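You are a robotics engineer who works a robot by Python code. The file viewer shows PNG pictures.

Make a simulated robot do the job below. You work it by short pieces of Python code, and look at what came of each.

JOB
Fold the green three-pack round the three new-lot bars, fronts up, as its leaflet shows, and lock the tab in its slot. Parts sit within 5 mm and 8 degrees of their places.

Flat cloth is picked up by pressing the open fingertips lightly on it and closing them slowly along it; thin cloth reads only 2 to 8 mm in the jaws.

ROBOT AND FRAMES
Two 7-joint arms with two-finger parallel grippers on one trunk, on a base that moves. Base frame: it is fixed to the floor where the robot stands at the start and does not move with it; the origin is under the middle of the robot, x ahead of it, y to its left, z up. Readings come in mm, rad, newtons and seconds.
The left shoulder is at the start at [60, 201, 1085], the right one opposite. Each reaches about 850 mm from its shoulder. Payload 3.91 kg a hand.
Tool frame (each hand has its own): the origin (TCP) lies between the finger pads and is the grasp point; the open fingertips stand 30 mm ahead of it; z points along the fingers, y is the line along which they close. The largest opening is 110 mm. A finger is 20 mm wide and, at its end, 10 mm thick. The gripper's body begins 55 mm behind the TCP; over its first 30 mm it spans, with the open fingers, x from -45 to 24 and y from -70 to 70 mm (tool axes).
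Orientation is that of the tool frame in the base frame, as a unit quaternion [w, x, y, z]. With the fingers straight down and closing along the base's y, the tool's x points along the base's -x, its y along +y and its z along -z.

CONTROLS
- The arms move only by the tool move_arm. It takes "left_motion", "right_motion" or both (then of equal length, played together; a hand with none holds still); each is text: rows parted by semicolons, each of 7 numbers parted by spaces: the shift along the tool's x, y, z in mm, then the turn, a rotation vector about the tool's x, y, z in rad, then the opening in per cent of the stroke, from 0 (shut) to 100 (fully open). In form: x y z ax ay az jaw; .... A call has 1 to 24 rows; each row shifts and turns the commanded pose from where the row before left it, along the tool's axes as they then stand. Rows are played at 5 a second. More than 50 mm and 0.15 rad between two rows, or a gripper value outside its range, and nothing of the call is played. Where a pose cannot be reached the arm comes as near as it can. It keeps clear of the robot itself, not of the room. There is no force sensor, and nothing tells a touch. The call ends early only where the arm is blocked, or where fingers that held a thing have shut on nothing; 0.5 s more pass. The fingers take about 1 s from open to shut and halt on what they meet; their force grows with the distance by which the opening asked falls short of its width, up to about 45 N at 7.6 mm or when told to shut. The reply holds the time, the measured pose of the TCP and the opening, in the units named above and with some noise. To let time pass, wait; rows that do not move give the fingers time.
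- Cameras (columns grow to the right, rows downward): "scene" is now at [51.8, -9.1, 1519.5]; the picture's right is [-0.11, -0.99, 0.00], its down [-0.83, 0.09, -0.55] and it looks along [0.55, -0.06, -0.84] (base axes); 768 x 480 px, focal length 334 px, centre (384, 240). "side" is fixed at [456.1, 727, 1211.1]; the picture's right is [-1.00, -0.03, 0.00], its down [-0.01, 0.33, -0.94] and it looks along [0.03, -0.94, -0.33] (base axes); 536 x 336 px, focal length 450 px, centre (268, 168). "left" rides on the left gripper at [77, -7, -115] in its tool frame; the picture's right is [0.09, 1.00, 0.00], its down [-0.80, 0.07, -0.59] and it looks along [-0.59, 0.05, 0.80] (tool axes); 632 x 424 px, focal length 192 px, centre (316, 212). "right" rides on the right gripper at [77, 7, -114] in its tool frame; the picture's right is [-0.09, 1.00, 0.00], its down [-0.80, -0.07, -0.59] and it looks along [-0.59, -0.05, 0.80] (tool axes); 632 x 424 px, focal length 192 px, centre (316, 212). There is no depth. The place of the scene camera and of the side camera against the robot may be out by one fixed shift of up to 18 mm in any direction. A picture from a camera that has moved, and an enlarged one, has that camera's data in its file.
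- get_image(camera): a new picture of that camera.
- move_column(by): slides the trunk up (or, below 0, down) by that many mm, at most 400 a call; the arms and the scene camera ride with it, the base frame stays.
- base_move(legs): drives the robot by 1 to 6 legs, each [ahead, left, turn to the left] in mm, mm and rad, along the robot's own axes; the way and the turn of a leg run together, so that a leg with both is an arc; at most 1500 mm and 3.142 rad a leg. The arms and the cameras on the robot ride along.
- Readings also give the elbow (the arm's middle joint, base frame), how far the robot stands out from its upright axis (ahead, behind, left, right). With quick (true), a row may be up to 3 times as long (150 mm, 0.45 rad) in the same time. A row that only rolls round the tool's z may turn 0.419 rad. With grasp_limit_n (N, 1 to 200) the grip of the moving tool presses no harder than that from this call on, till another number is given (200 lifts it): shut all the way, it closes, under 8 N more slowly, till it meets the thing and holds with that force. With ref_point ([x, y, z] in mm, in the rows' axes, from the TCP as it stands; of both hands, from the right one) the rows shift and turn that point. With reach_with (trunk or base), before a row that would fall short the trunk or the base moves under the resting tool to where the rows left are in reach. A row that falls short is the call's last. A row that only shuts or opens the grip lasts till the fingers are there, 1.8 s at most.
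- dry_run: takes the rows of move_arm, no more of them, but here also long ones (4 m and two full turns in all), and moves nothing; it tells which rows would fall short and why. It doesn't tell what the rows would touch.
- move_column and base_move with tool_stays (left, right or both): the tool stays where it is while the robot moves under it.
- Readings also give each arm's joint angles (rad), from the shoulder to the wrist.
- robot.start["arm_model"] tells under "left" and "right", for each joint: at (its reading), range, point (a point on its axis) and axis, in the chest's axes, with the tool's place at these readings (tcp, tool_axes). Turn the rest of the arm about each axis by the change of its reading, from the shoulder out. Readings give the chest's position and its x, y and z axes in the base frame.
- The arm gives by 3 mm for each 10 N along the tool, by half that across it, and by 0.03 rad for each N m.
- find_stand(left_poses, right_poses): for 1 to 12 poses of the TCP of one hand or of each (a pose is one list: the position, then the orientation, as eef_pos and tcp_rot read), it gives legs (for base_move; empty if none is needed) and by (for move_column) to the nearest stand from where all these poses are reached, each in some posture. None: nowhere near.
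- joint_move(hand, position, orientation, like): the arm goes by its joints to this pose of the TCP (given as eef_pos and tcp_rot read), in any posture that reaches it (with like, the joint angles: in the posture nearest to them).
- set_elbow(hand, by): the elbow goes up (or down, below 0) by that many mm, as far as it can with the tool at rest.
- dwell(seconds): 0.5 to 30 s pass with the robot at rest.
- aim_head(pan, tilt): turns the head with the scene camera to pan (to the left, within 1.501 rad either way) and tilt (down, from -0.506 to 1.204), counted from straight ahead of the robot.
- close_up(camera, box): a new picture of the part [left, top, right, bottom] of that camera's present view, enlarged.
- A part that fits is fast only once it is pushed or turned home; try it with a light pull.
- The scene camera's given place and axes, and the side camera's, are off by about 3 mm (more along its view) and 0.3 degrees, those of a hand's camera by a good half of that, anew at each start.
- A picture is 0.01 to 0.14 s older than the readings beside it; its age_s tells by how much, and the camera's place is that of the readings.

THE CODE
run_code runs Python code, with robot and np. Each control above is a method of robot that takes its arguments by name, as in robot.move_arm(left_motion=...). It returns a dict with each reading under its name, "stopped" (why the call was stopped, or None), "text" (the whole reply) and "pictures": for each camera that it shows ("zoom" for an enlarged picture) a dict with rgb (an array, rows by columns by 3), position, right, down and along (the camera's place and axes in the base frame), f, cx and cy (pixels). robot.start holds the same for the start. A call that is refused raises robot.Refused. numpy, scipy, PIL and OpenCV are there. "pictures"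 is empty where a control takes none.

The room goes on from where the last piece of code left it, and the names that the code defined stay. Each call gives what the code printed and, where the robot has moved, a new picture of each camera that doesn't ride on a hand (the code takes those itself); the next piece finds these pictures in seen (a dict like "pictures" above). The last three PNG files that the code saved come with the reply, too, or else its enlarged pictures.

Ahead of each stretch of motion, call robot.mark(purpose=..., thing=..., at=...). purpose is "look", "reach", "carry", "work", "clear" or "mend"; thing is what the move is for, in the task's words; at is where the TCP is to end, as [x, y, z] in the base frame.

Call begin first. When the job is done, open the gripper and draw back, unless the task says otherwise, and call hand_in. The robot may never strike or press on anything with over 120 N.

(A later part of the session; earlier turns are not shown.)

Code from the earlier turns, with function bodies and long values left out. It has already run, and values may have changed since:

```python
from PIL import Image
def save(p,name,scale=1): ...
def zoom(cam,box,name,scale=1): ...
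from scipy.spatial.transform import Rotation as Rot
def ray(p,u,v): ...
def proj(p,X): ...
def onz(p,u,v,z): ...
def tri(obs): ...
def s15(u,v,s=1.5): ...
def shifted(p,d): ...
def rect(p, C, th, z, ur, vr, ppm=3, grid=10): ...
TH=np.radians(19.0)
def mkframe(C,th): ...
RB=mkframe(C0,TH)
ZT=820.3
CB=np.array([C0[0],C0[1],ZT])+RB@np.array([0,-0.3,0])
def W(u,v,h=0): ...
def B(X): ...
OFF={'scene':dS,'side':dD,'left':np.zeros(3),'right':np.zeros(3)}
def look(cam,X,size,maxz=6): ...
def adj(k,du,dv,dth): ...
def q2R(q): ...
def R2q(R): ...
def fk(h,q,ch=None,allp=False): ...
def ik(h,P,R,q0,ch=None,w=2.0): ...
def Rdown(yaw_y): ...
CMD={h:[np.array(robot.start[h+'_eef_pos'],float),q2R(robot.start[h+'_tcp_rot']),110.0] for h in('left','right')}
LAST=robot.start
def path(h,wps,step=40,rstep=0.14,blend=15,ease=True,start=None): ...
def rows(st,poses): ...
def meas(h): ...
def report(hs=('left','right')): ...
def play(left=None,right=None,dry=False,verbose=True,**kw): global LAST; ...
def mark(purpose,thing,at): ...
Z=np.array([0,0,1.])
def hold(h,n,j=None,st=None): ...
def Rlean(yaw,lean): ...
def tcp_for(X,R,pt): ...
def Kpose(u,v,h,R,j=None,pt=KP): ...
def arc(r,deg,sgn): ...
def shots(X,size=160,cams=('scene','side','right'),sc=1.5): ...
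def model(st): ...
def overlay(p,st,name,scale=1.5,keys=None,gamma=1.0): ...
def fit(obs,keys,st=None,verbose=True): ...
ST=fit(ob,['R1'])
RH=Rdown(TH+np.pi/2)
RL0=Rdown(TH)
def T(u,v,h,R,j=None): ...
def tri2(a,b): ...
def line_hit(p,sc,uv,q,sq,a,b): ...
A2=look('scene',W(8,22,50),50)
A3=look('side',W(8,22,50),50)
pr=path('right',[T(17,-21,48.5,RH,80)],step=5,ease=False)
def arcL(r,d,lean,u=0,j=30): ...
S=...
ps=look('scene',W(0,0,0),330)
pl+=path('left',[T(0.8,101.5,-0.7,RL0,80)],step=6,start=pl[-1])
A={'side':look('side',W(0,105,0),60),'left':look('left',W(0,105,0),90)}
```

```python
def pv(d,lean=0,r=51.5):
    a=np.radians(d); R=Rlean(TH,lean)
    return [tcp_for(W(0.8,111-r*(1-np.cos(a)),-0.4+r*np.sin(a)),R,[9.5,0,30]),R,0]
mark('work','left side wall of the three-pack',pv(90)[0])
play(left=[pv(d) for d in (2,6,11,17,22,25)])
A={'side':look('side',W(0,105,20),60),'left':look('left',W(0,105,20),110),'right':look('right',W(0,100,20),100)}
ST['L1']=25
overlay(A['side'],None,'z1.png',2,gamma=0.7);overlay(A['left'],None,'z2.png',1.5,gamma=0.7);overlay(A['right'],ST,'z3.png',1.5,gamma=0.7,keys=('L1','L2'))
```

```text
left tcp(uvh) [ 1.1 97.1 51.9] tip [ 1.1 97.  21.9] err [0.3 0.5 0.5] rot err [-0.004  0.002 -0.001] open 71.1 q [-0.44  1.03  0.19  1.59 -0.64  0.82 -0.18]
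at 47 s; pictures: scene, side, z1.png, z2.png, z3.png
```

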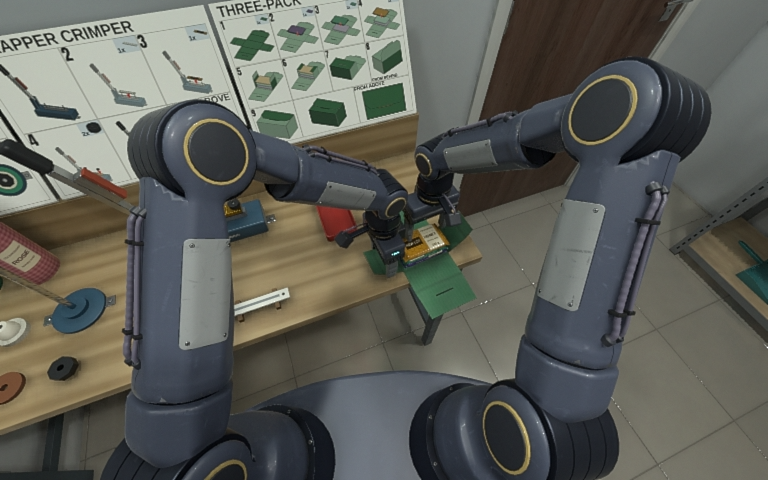

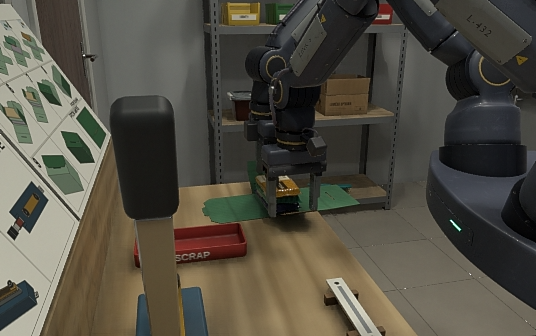

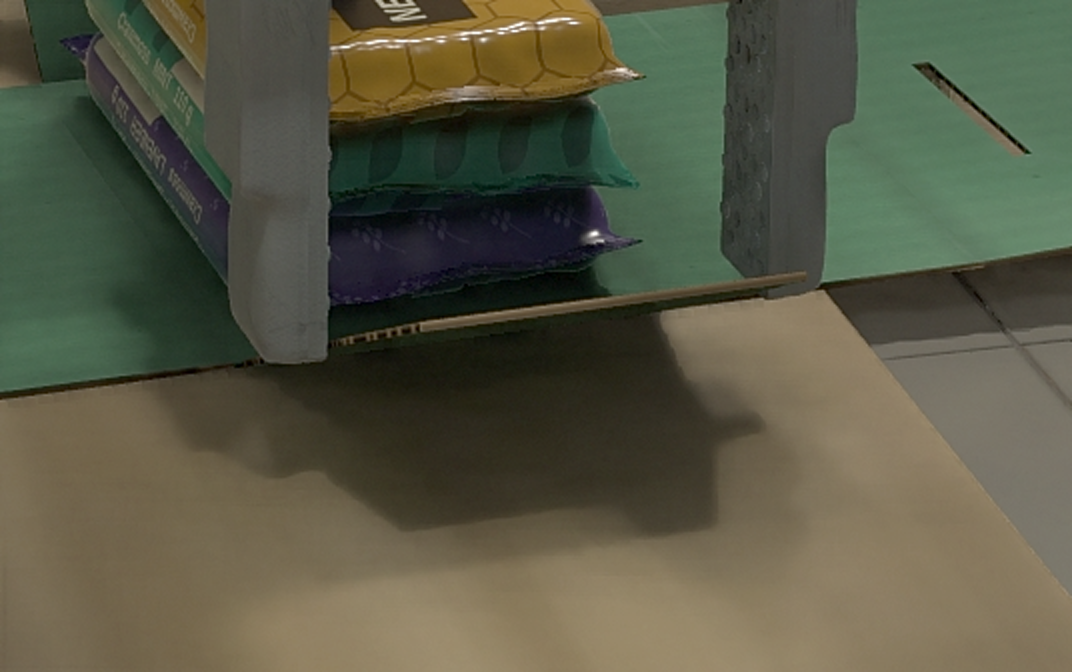

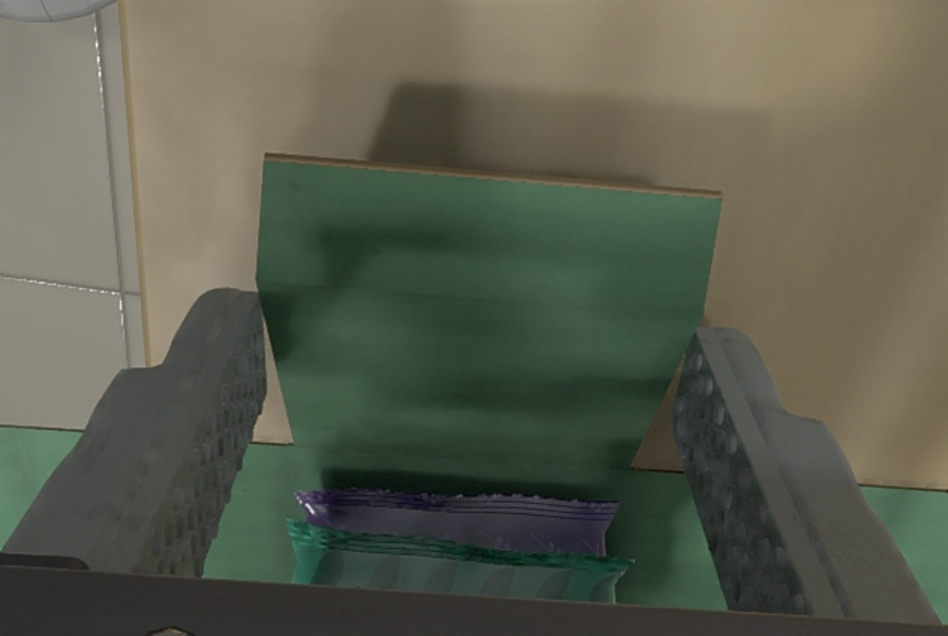

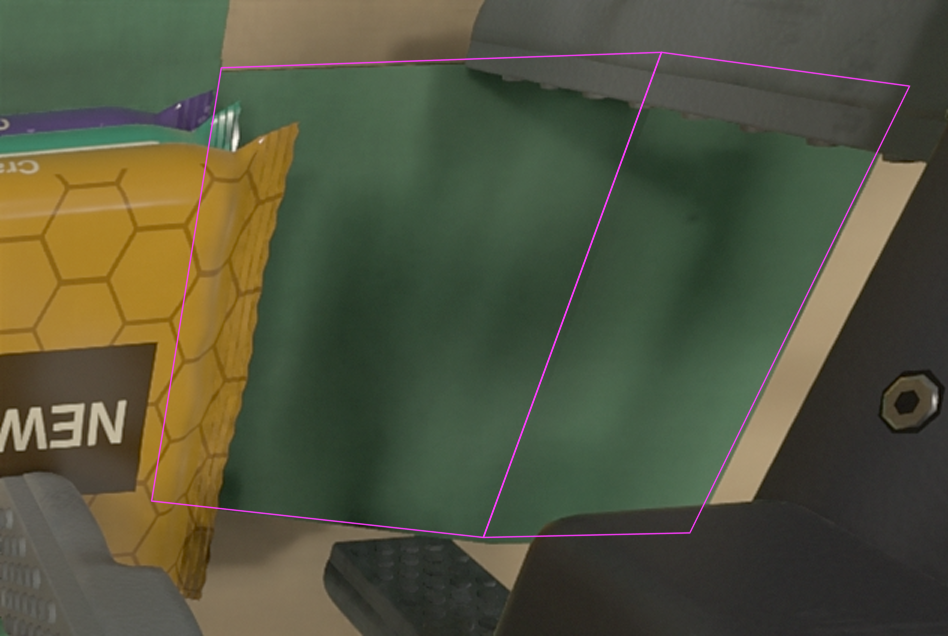

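```python
fit([(A2,1.5,'R2f',(1137,268)),(A3,2,'R2b',(196,57))],['R1'])
A4=look('scene',W(8,22,50),50); overlay(A4,None,'z1.png',1.5)
VV=RB[:,1]; UU=RB[:,0]
def Rv(deg,R): return Rot.from_rotvec(-np.radians(deg)*VV).as_matrix()@R   # top of the hand toward the robot
def chk(h,poses,q=None):
    q=np.array(LAST[h+'_joint angles']) if q is None else q
    prev=CMD[h]
    for w in poses:
        for P,R,j in path(h,[w],start=prev,ease=False): q,e=ik(h,P,R,q)
        prev=[P,R,j]
        print(B(P+30*R[:,2]).round(0),q.round(2),round(e,1),'elbow',fk(h,q,allp=True)[2][3].round(0))
chk('right',[T(157,0,0,RH,52),T(120,0,70,Rv(20,RH),52),T(60,0,112,Rv(45,RH),52),T(80,0,100,Rv(45,RH),52),T(80,0,100,Rv(-10,RH),52),T(46,0,40,RH,52)])
print()
chk('left',[T(0,52,52,RL0,80),T(76,48,72,Rlean(TH,50),24),T(-15,110,50,Rlean(TH,50),16),T(-15,45,65,Rlean(TH,55),16),T(-150,50,-10,Rlean(TH,50),16),T(-28,45,66,Rlean(TH,55),16)])
```

```text
{'R1': np.float64(45.3)} res mm [ 0.7 -0.3  0.3 -0.5]
[157.   0.   0.] [-0.11  1.2   0.1   1.02 -0.52  1.05  0.11] 0.0 elbow [ 373. -213. 1212.]
[120.  -0.  70.] [-0.13  0.81  0.04  1.6  -0.63  0.52  0.28] 0.0 elbow [ 302. -253. 1316.]
[ 60.   0. 112.] [-0.54  0.63 -0.57  2.15 -0.53 -0.34  0.29] 0.0 elbow [ 230. -201. 1377.]
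[ 80.  -0. 100.] [-0.52  0.69 -0.54  2.08 -0.52 -0.35  0.31] 0.0 elbow [ 248. -192. 1365.]
[ 80.  -0. 100.] [-0.25  0.94 -0.07  1.21 -0.32  1.27  0.03] 0.0 elbow [ 325. -209. 1295.]
[46.  0. 40.] [-0.22  0.85 -0.1   1.58 -0.38  0.8   0.09] 0.0 elbow [ 309. -227. 1312.]

[ 0. 52. 52.] [-0.49  1.08  0.23  1.42 -0.6   0.97 -0.2 ] 0.0 elbow [ 323.  122. 1283.]
[76. 48. 72.] [ 0.27  1.08  0.68  1.73 -0.67  0.18 -0.65] 0.0 elbow [ 348.  330. 1205.]
[-15. 110.  50.] [ 0.23  0.93  0.47  2.12 -0.62 -0.18 -0.65] 0.0 elbow [ 325.  326. 1252.]
[-15.  45.  65.] [ 0.1   1.02  0.48  2.01 -0.57 -0.23 -0.63] 0.0 elbow [ 347.  288. 1241.]
[-150.   50.  -10.] [-0.32  1.23  0.25  2.22 -0.18 -0.73 -0.78] 0.0 elbow [ 363.  146. 1224.]
[-28.  45.  66.] [ 0.07  1.01  0.47  2.05 -0.49 -0.27 -0.68] 0.0 elbow [ 346.  281. 1246.]
at 47 s; pictures: z1.png
```

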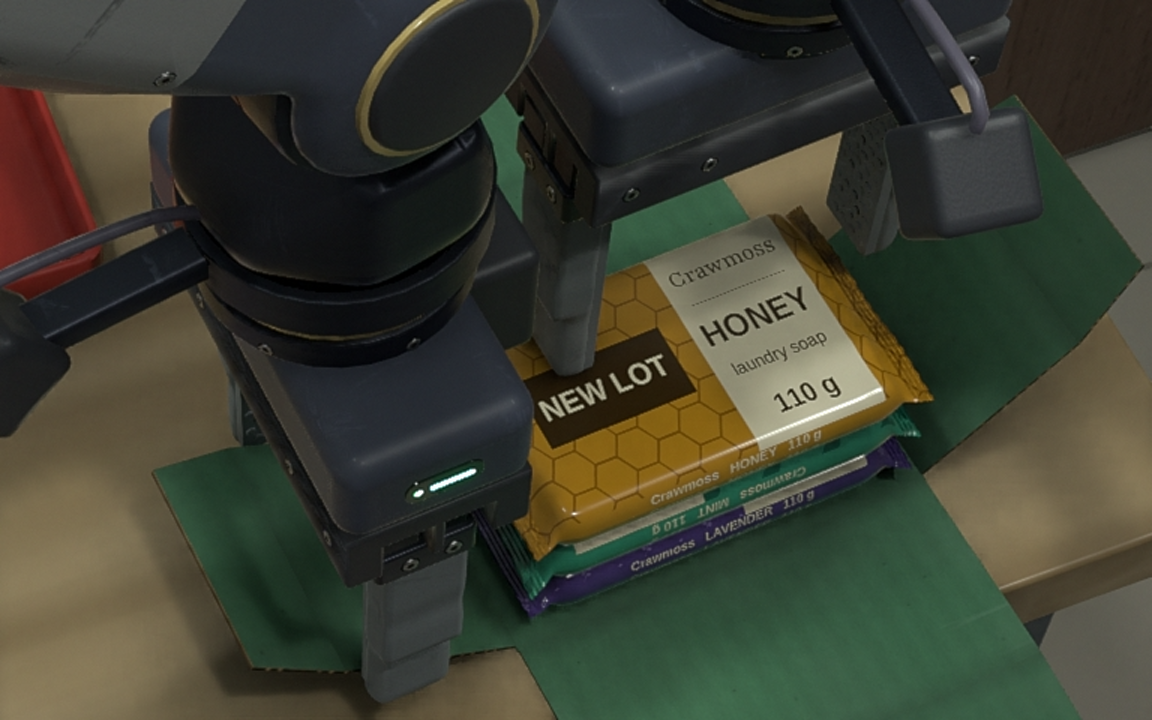

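```python
ST['R1']=44
mark('work','left side wall of the three-pack',pv(93,10)[0])
pr=path('right',[T(25,-30,68,RH,56),T(110,-15,55,RH,56),T(161,-1.5,6,RH,56)],step=30,blend=10)
for x in pr: x[2]=56
pl=hold('left',3)+[pv(d,l,r=51.5) for d,l in ((30,0),(38,1),(47,2),(56,4),(65,6),(74,8),(82,10),(88,11),(92,12))]
play(left=pl,right=pr)
A={'side':look('side',W(150,0,0),60),'left':look('left',W(0,60,40),130),'right':look('right',W(150,0,0),80),'scene':look('scene',W(20,20,30),100)}
ST['L1']=93
overlay(A['side'],None,'z1.png',2,gamma=0.7);overlay(A['scene'],ST,'z2.png',1.4,gamma=0.8);overlay(A['right'],ST,'z3.png',1.5,gamma=0.7,keys=('B3','B2'))
```

```text
left tcp(uvh) [ 0.7 55.3 82.3] tip [ 0.5 49.  53. ] err [-0.1  0.7 -0.1] rot err [-0.001  0.005 -0.005] open 71.1 q [-0.4   0.99  0.26  1.59 -0.61  0.7  -0.2 ]
right tcp(uvh) [160.3   0.6  37.6] tip [160.3   0.6   7.6] err [-0.7  2.1  1.6] rot err [-0.    -0.002  0.   ] open 55.7 q [-0.12  1.18  0.09  1.03 -0.51  1.05  0.1 ]
at 50 s; pictures: scene, side, z1.png, z2.png, z3.png
```

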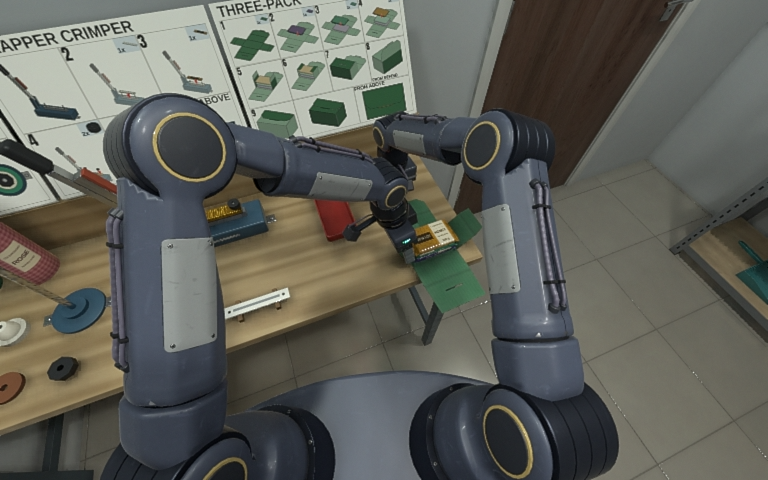

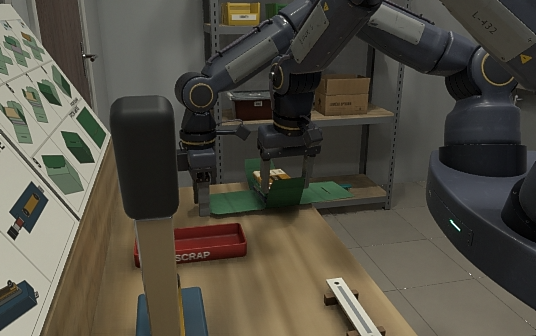

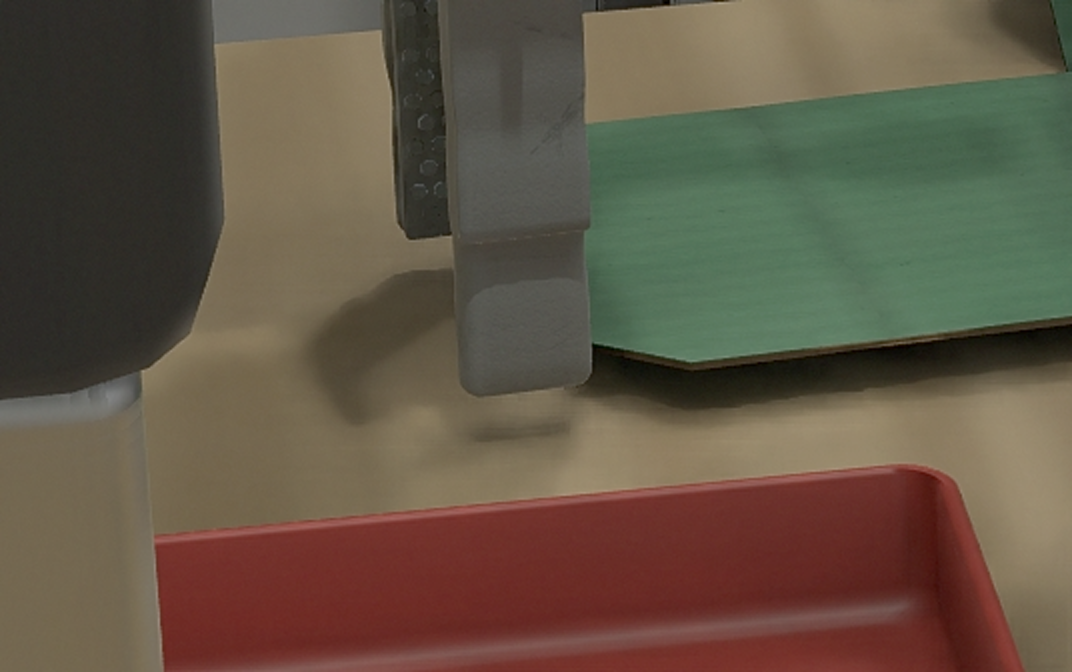

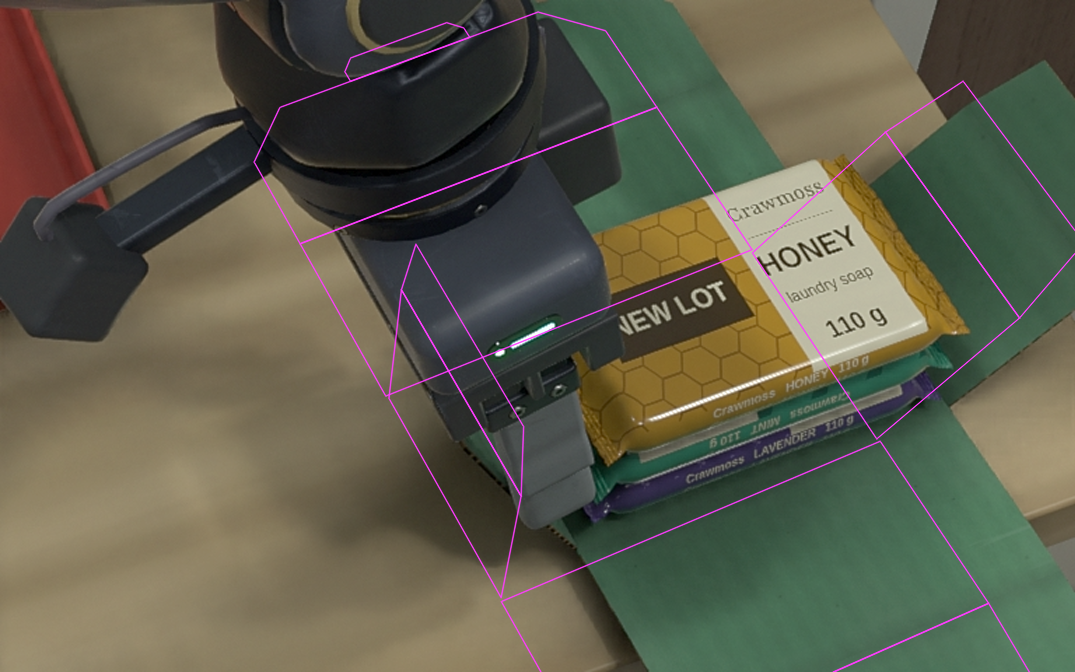

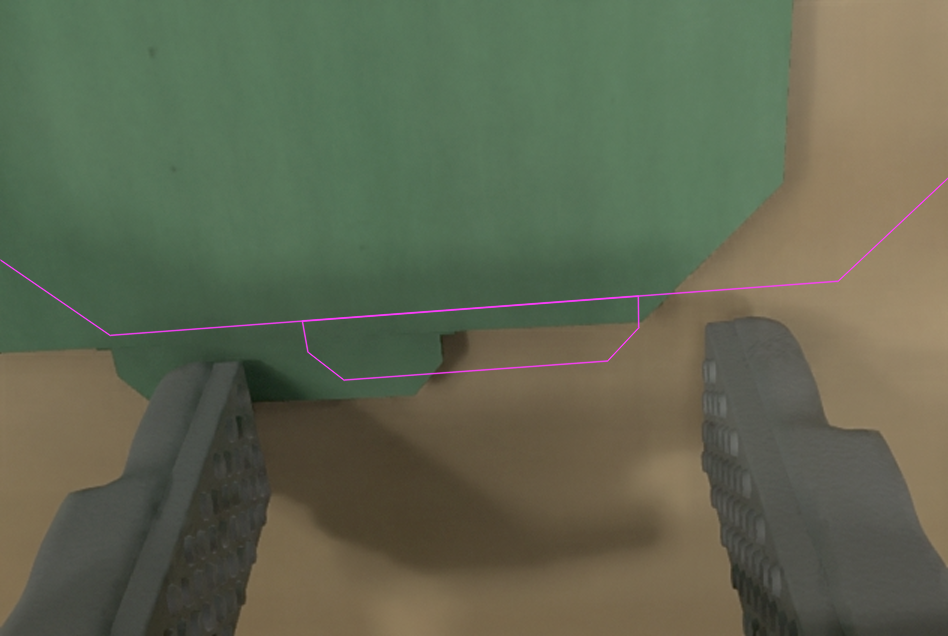

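```python
A={'side':look('side',W(0,20,30),130),'left':look('left',W(0,60,30),170),'right':look('right',W(60,-10,10),260),'scene':look('scene',W(0,0,0),330)}
overlay(A['side'],None,'z1.png',2,gamma=0.7);overlay(A['left'],None,'z2.png',1.5,gamma=0.6);overlay(A['right'],None,'z3.png',1.5,gamma=0.7)
```

```text
at 50 s; pictures: z1.png, z2.png, z3.png
```

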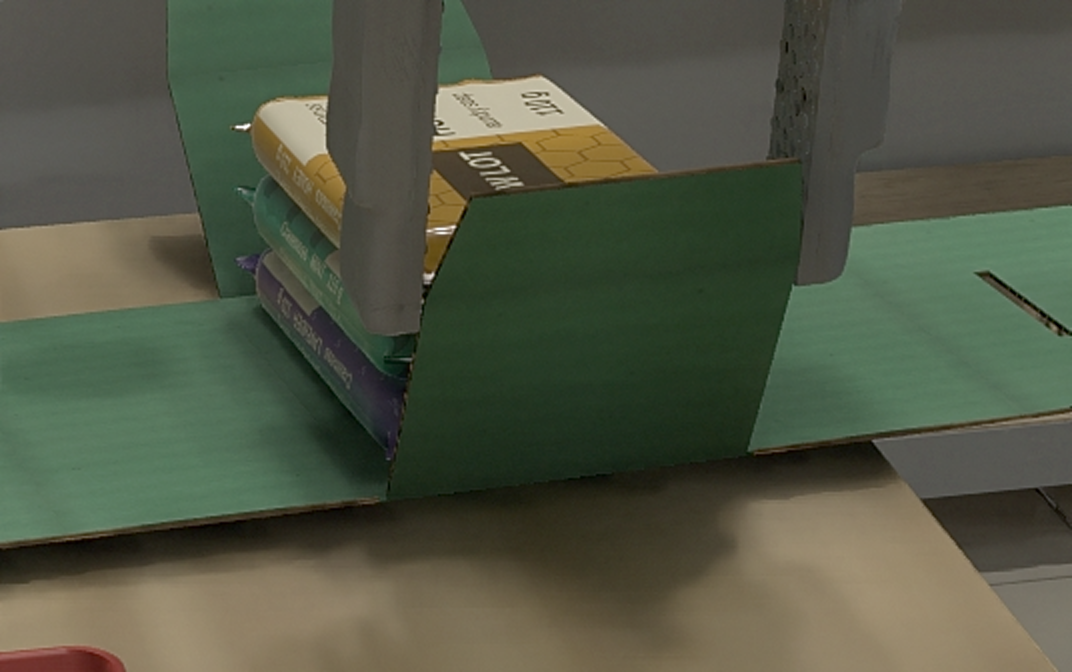

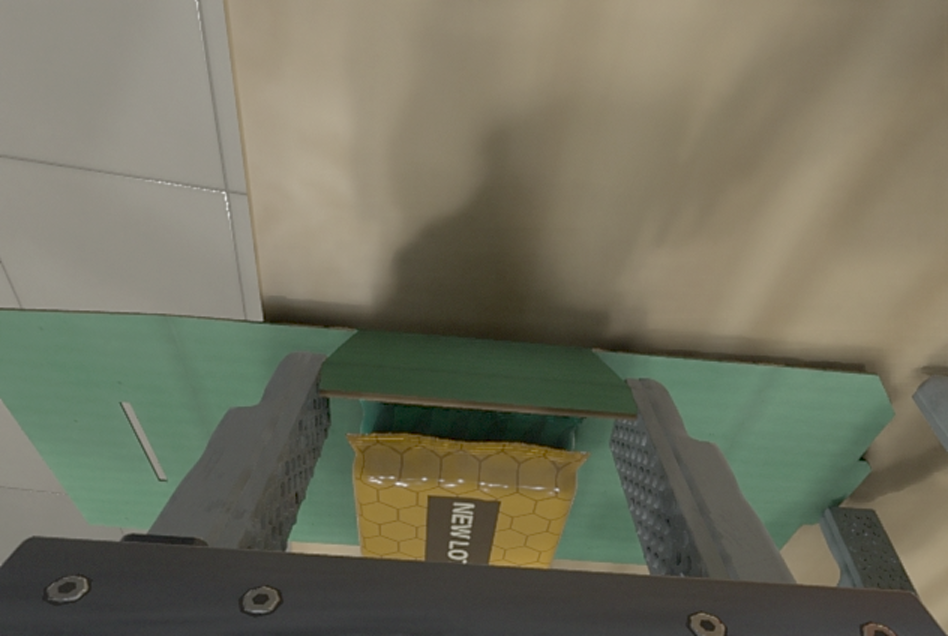

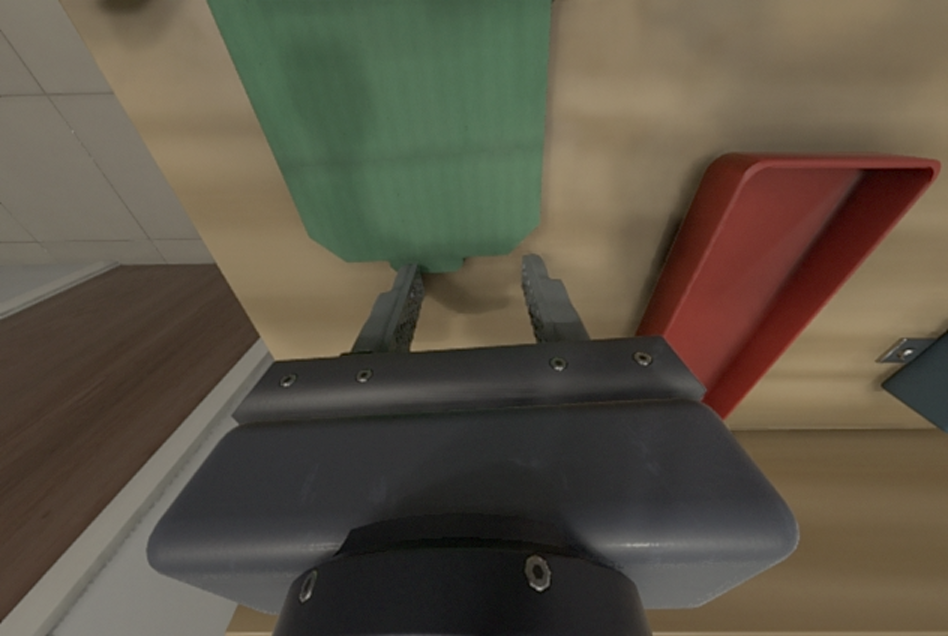

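```python
_model0=model
def model(st):
    s=dict(st); s.update(du=0,dv=0,dth=0,dh=0); P,N=_model0(s)
    Rz=mkframe(None,np.radians(st['dth'])); t=np.array([st['du'],st['dv'],st.get('dh',0)])
    Rr=Rot.from_rotvec([np.radians(st.get('roll',0)),0,0]).as_matrix(); pv_=np.array([0,-61,0])
    f=lambda X: CB+(((((X-CB)@RB)-pv_)@Rr.T+pv_)@Rz.T+t)@RB.T
    return {k:f(v) for k,v in P.items()},{k:f(v) for k,v in N.items()}
TOFF={'left':np.array([-2.2,0.6,0]),'right':np.array([-0.4,1.75,0])}
_look0=look
def look(cam,X,size,maxz=6):
    if cam in TOFF: OFF[cam]=meas(cam)[1]@TOFF[cam]
    return _look0(cam,X,size,maxz)
Al=shifted(A['left'],meas('left')[1]@TOFF['left']); Ar=shifted(A['right'],meas('right')[1]@TOFF['right'])
ob=[(A['side'],2,'L2b',(469,198)),(A['side'],2,'L2f',(802,160)),(A['side'],2,'L0b',(386,497)),(A['side'],2,'L0f',(748,453)),(A['side'],2,'R0b',(219,297)),(A['side'],2,'R1b',(167,78)),
(Al,1.5,'L2f',(319,393)),(Al,1.5,'L2b',(637,416)),(Al,1.5,'L0f',(358,329)),(Al,1.5,'L0b',(590,349)),(Al,1.5,'B4l',(878,375)),(Al,1.5,'B2l',(894,414)),
(Ar,1.5,'B4r',(307,236)),(Ar,1.5,'B2r',(347,262)),(Ar,1.5,'B2l',(508,255)),(Ar,1.5,'B4l',(540,226))]
s=fit(ob,['du','dv','dth','roll','L1'],dict(ST,L1=65,dv=-22,roll=3))
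overlay(A['scene'],s,'z1.png',1.5)
```

```text
{'du': np.float64(0.6), 'dv': np.float64(-23.4), 'dth': np.float64(-0.2), 'roll': np.float64(4.3), 'L1': np.float64(59.4)} res mm [-0.6 -0.5 -0.7 -0.1 -0.7  0.  -1.2 -0.3 -0.   2.4  0.1  2.3 -1.2 -0.7  0.2 -0.  -0.3  0.2 -1.   0.1 -0.2 -0.7  0.4 -0.7 -0.3  0.2 -1.2  0.2 -0.3  0.3 -0.1
 -1.1]
at 50 s; pictures: z1.png
```

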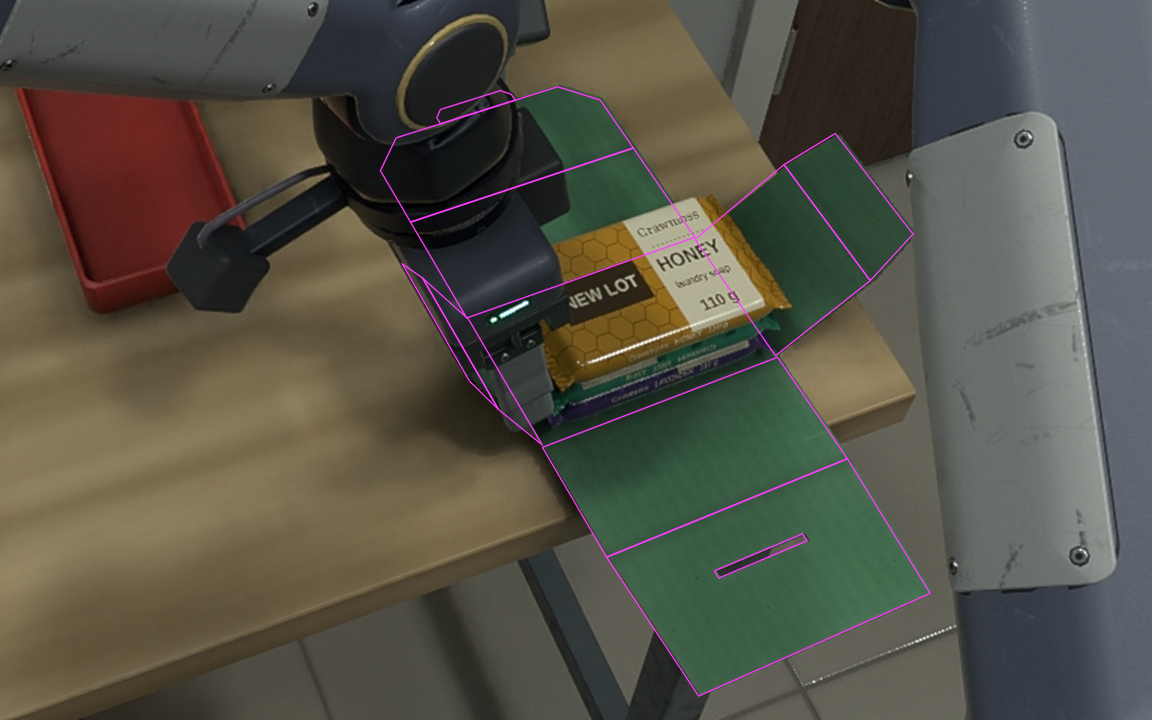

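```python
def recentre(du,dv,dth):
    global CB,TH,RB,VV,UU,RH,RL0
    CB=W(du,dv,0); TH=TH+np.radians(dth); RB=mkframe(None,TH); UU,VV=RB[:,0],RB[:,1]
    RH=Rdown(TH+np.pi/2); RL0=Rdown(TH); ST.update(du=0,dv=0,dth=0)
mark('mend','green three-pack blank',CMD['left'][0]-Z*9.5)
pl=path('left',[(CMD['left'][0]-Z*9.5,None,0)],step=6)
play(left=pl)
recentre(0.6,-23.4,-0.2)
play(left=hold('left',1,82),grasp_limit_n=200)
LP=np.array([9.5,0,30.])   # the fingertips' edge on the camera's side
RL55=Rlean(TH,55)
mark('reach','stack of three bars',Kpose(0,38,47,RL55,pt=LP)[0])
pl=path('left',[Kpose(0,70,66,Rlean(TH,25),70,LP),Kpose(0,42,66,Rlean(TH,50),24,LP),Kpose(0,38,55,RL55,24,LP)],step=20,blend=6)
pr=path('right',[T(161,-1.5,5.5,RH,56)],step=10)
play(left=pl,right=pr)
A={'side':look('side',W(150,0,0),60),'left':look('left',W(0,70,30),170),'right':look('right',W(140,0,0),100),'scene':look('scene',W(0,0,0),330)}
ST['L1']=20
overlay(A['scene'],ST,'z1.png',1.5);overlay(A['left'],ST,'z2.png',1.5,gamma=0.7,keys=('L1','L2'));overlay(A['right'],ST,'z3.png',1.5,gamma=0.7,keys=('B3','B2'))
```

```text
left tcp(uvh) [ 1.2 56.8 74.6] tip [ 1.  50.6 45.3] err [0.4 2.2 1.7] rot err [-0.001  0.005 -0.005] open 71.1 q [-0.4   1.    0.25  1.59 -0.62  0.68 -0.2 ]
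left tcp(uvh) [ 0.  79.3 72.4] tip [-0.1 73.  43.1] err [ 0.1  1.2 -0.5] rot err [-0.001  0.005 -0.005] open 81.7 q [-0.4   1.01  0.25  1.59 -0.62  0.68 -0.2 ]
left tcp(uvh) [ 0.7 58.9 79.9] tip [ 0.6 34.2 62.8] err [ 0.7  1.7 -0.1] rot err [-0.004  0.001 -0.004] open 24.1 q [ 0.    1.06  0.44  1.88 -0.74 -0.2  -0.39]
right tcp(uvh) [160.4   0.6  36.4] tip [160.4   0.5   6.4] err [-0.6  2.1  0.9] rot err [-0.002  0.    -0.003] open 55.7 q [-0.08  1.18  0.09  0.99 -0.5   1.07  0.06]
at 53 s; pictures: scene, side, z1.png, z2.png, z3.png
```

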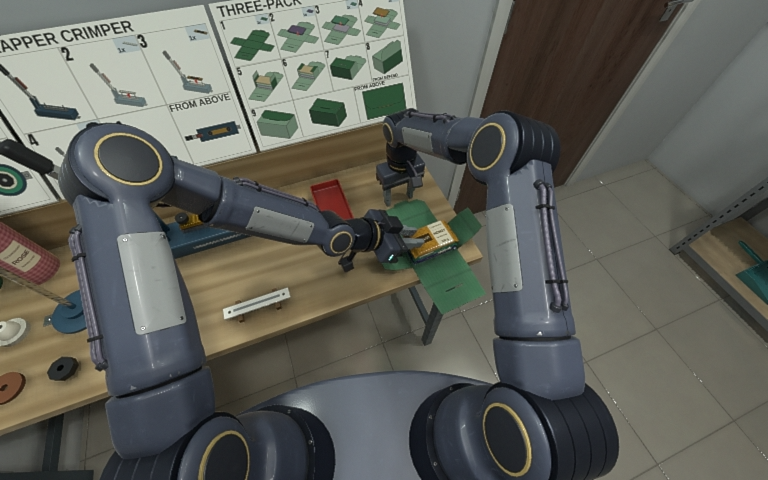

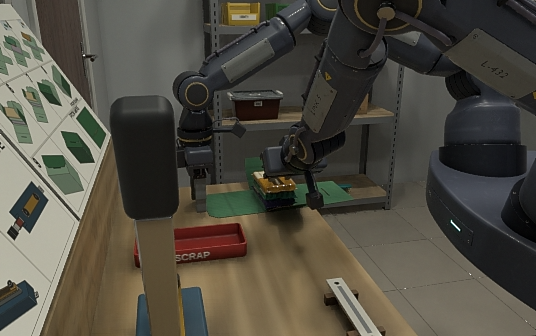

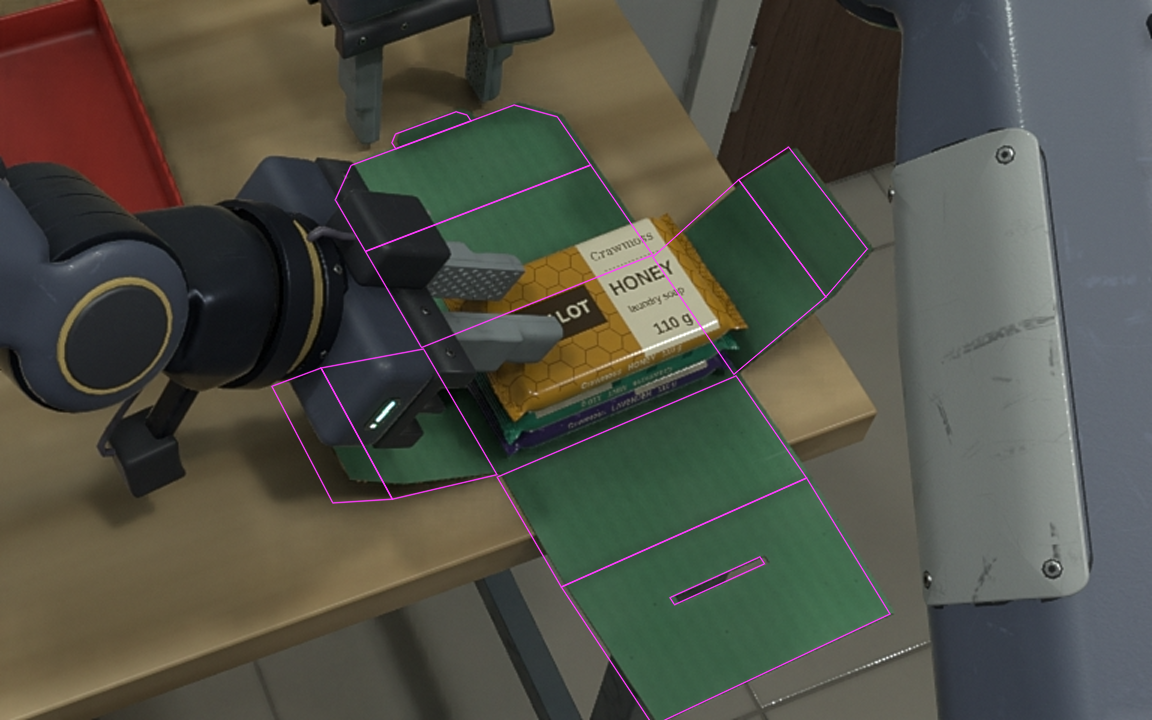

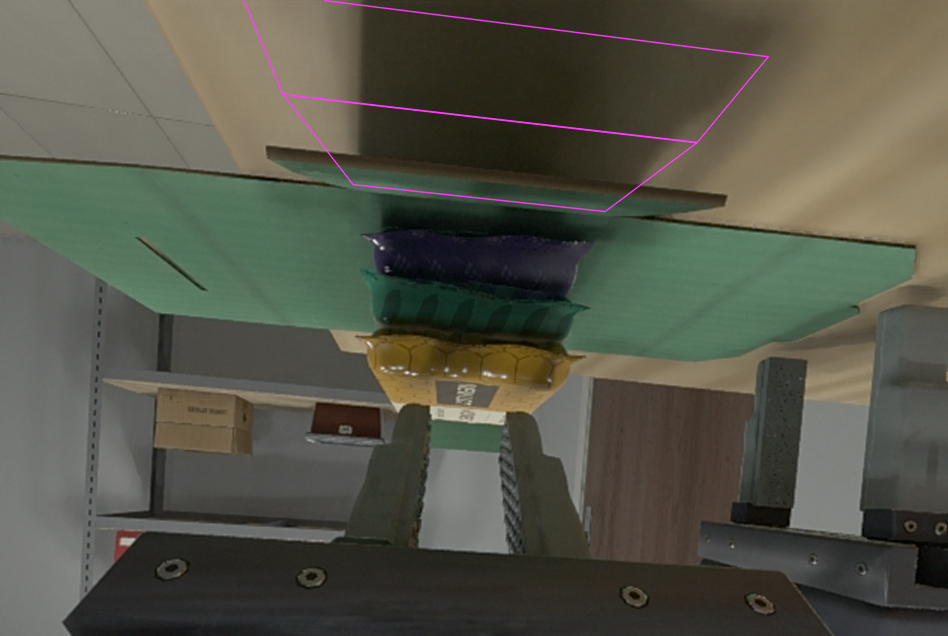

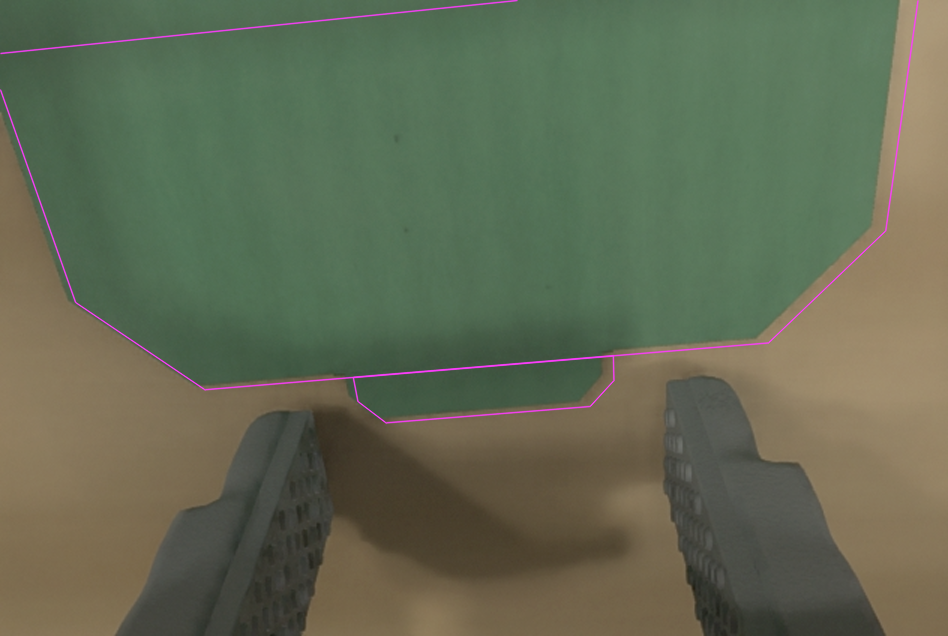

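```python
ST=fit([(A['left'],1.5,'L2f',(266,153)),(A['left'],1.5,'L2b',(727,201)),(A['scene'],1.5,'L2f',(350,481))],['L1'])
mark('reach','tab of the three-pack',T(157.3,-3.6,-1.2,RH)[0])
pl=path('left',[Kpose(0,37,47.2,RL55,24,LP)],step=5)
pr=path('right',[T(159.3,-3.6,-1,RH,52)],step=5,ease=False)
pr+=hold('right',1,None,pr[-1])+[list(T(157.3,-3.6,-1.2,RH,52))]
play(left=pl,right=pr)
A={'side':look('side',W(150,0,0),60),'left':look('left',W(60,30,30),220),'right':look('right',W(150,0,0),70),'scene':look('scene',W(100,0,0),100)}
overlay(A['side'],None,'z1.png',2,gamma=0.7);overlay(A['scene'],None,'z2.png',1.5,gamma=0.7);overlay(A['right'],None,'z3.png',1.5,gamma=0.7)
```

```text
{'L1': np.float64(30.6)} res mm [-1.8  0.  -0.2  0.6 -1.3  0.2]
left tcp(uvh) [-0.2 56.3 75.4] tip [-0.3 31.6 58.4] err [-0.2  0.2  3.2] rot err [-0.007 -0.001 -0.004] open 24.1 q [-0.    1.08  0.43  1.88 -0.75 -0.21 -0.4 ]
right tcp(uvh) [156.9  -1.7  30.3] tip [156.9  -1.8   0.3] err [-0.4  1.9  1.5] rot err [-0.002  0.    -0.003] open 51.6 q [-0.07  1.19  0.09  1.   -0.5   1.05  0.05]
at 55 s; pictures: scene, side, z1.png, z2.png, z3.png
```

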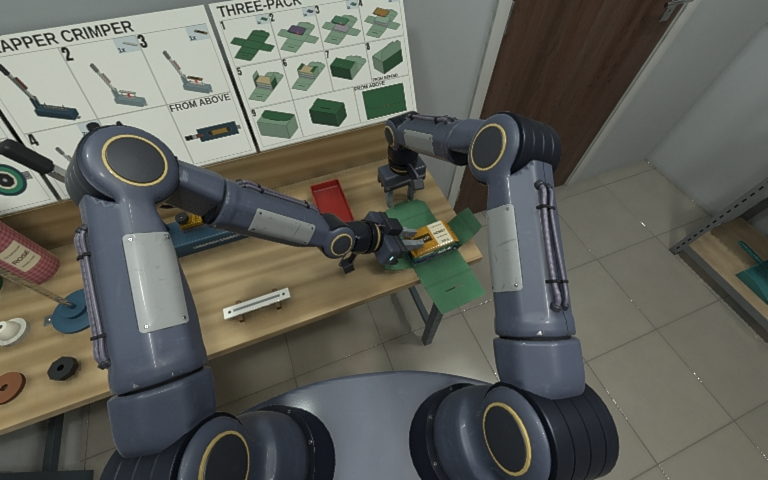

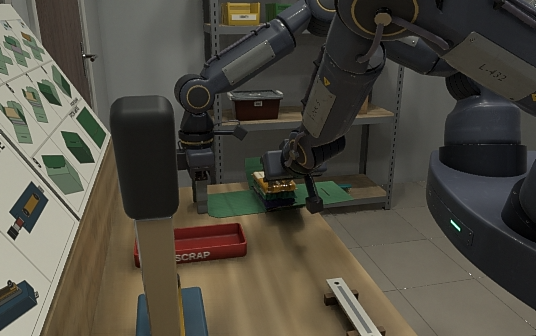

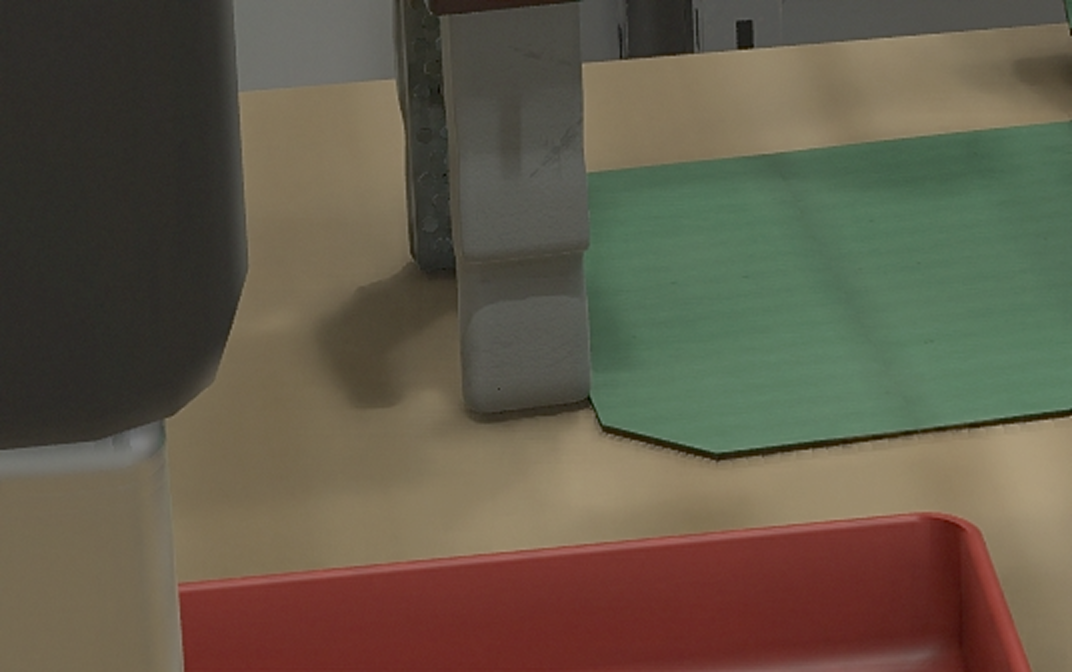

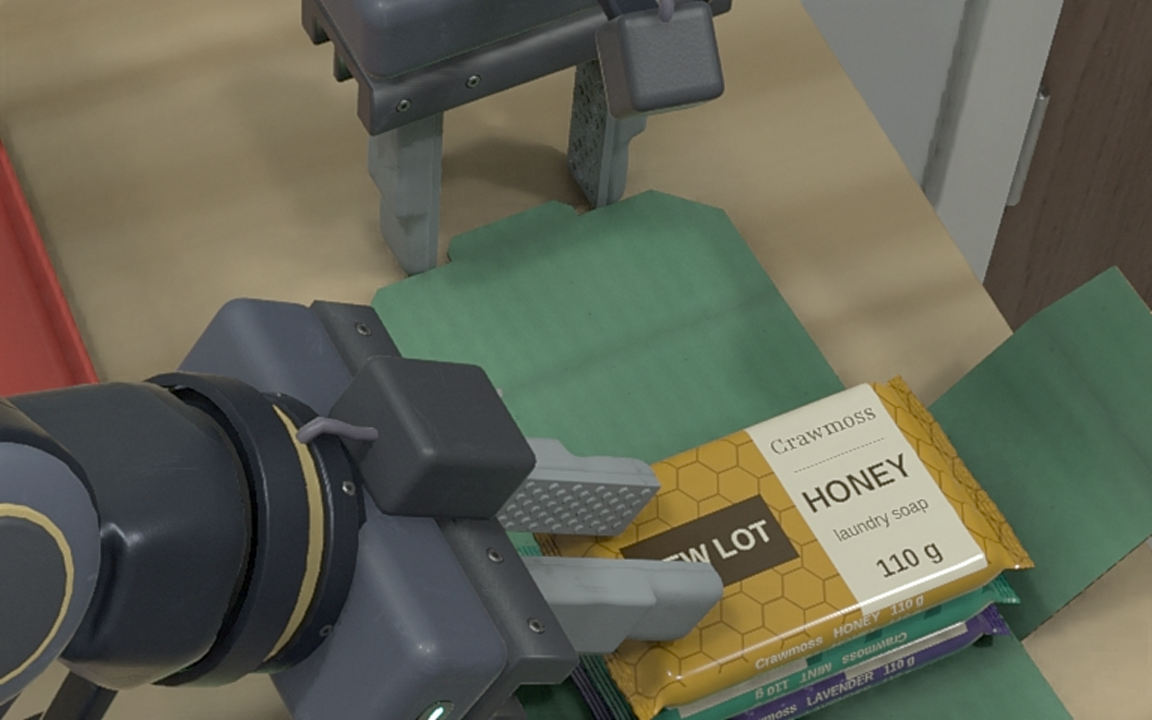

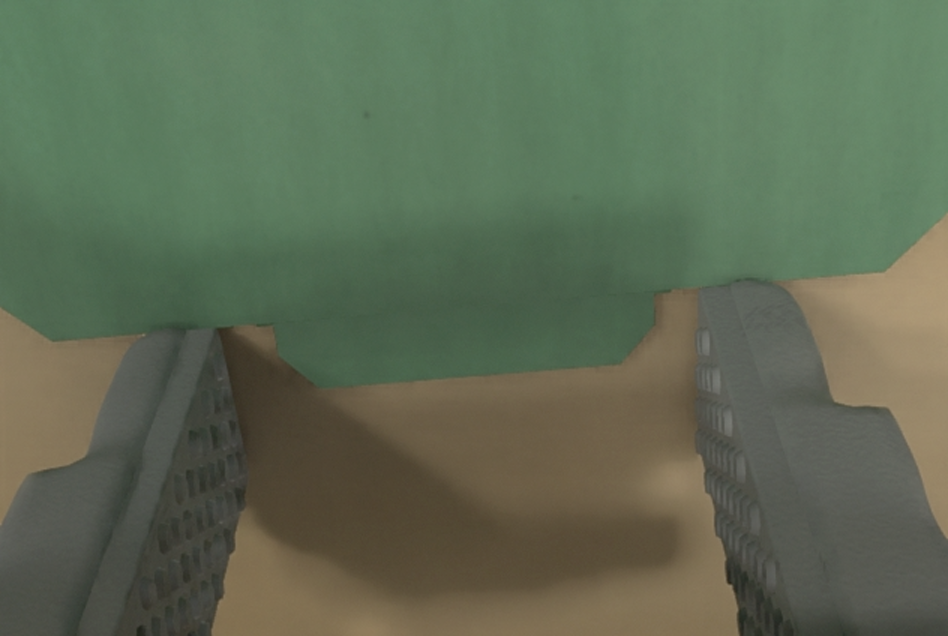

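```python
print('finger rear corner',tri2((A['right'],1.5,(245,504)),(A['side'],2,(424,273))))
print('B2l top',tri2((A['right'],1.5,(885,271)),(A['side'],2,(604,427))))
print('finger L corner',tri2((A['right'],1.5,(699,287)),(A['scene'],1.5,(437,266))))
print('finger R corner',tri2((A['right'],1.5,(219,328)),(A['scene'],1.5,(597,208))))
print('tab root L',tri2((A['right'],1.5,(654,291)),(A['scene'],1.5,(450,260))))
print('B2r',tri2((A['right'],1.5,(52,341)),(A['scene'],1.5,(652,190))))
a=look('left',W(152,15,2),40); overlay(a,None,'z1.png',2,gamma=0.7)
a=look('right',W(150,22,0),20); overlay(a,None,'z2.png',2,gamma=0.7)
```

```text
finger rear corner (array([167.16, -28.17,   3.3 ]), array([1.8, 1.8]))
B2l top (array([146.69,  43.53,   2.25]), array([0.4, 0.4]))
finger L corner (array([146.92,  23.84,   3.05]), array([0.2, 0.2]))
finger R corner (array([145.16, -27.52,   5.82]), array([0.6, 0.6]))
tab root L (array([147.27,  19.21,   2.79]), array([0.4, 0.4]))
B2r (array([147.27, -47.4 ,   1.42]), array([0.8, 0.8]))
at 55 s; pictures: z1.png, z2.png
```

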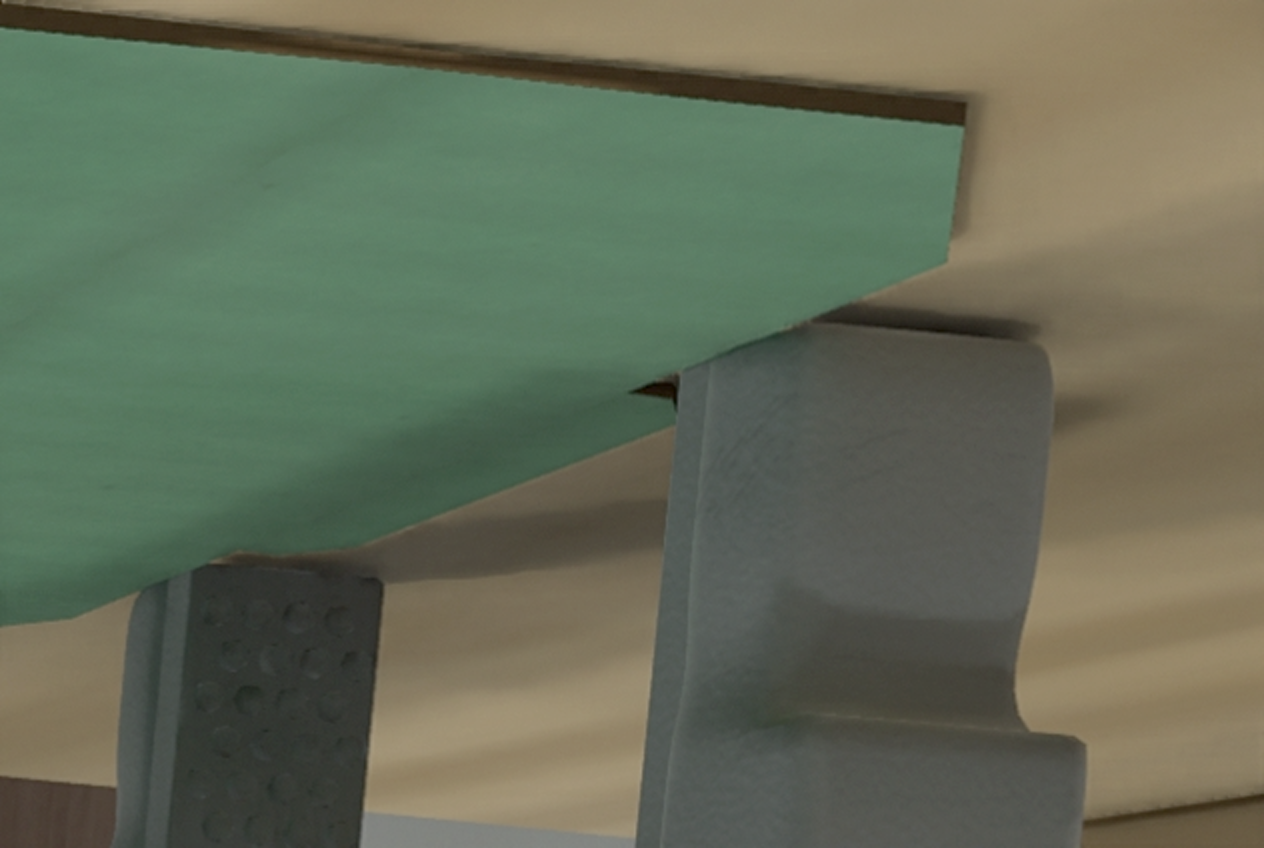

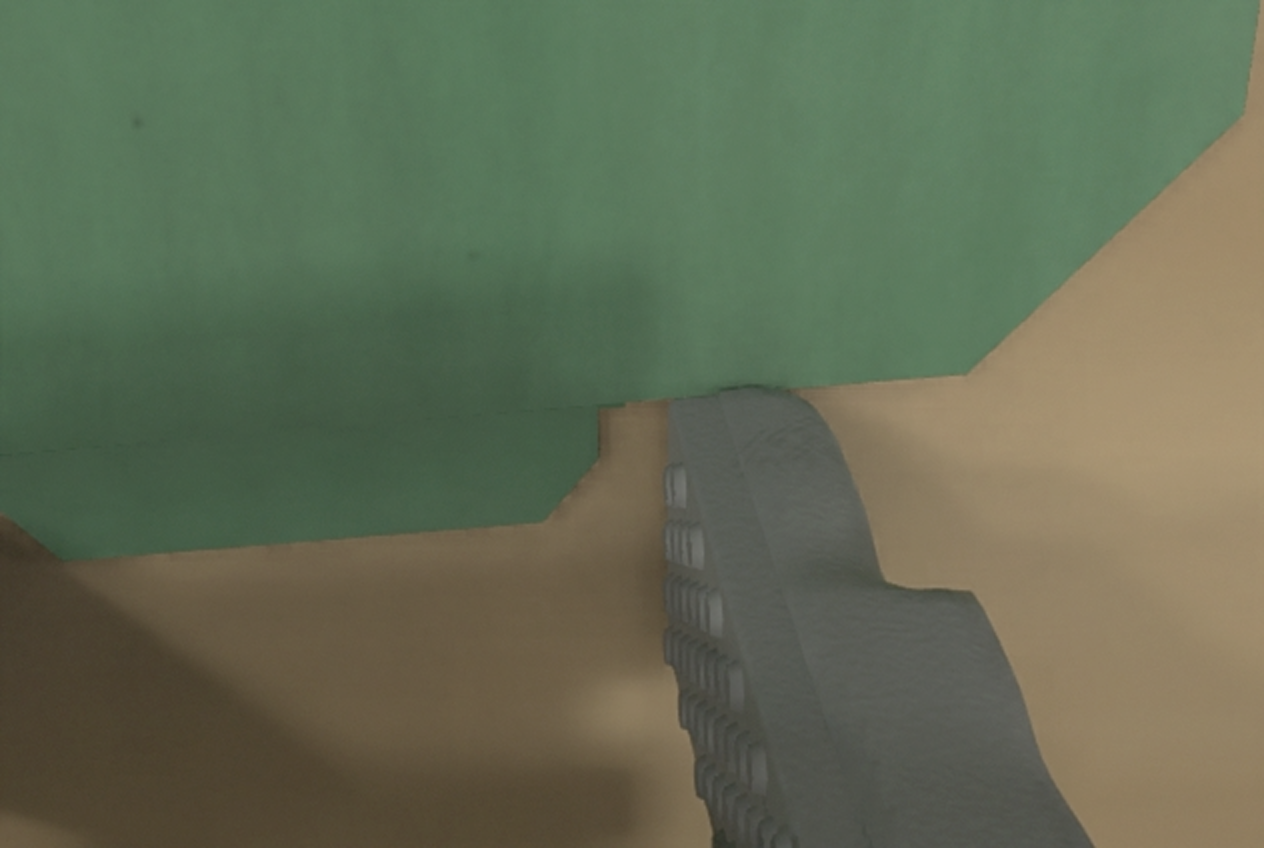

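```python
play(right=[list(T(158.5,-3.8,-1.5,RH,52)),list(T(158.5,-3.8,-3.3,RH,52))])
a=look('left',W(152,15,2),40); overlay(a,None,'z1.png',2,gamma=0.7)
a=look('right',W(150,0,0),20); overlay(a,None,'z2.png',2,gamma=0.7)
```

```text
right tcp(uvh) [157.5  -1.8  29.5] tip [157.5  -1.9  -0.5] err [-1.   2.   2.8] rot err [-0.002  0.    -0.003] open 51.6 q [-0.07  1.19  0.09  1.   -0.5   1.05  0.05]
at 55 s; pictures: scene, side, z1.png, z2.png
```

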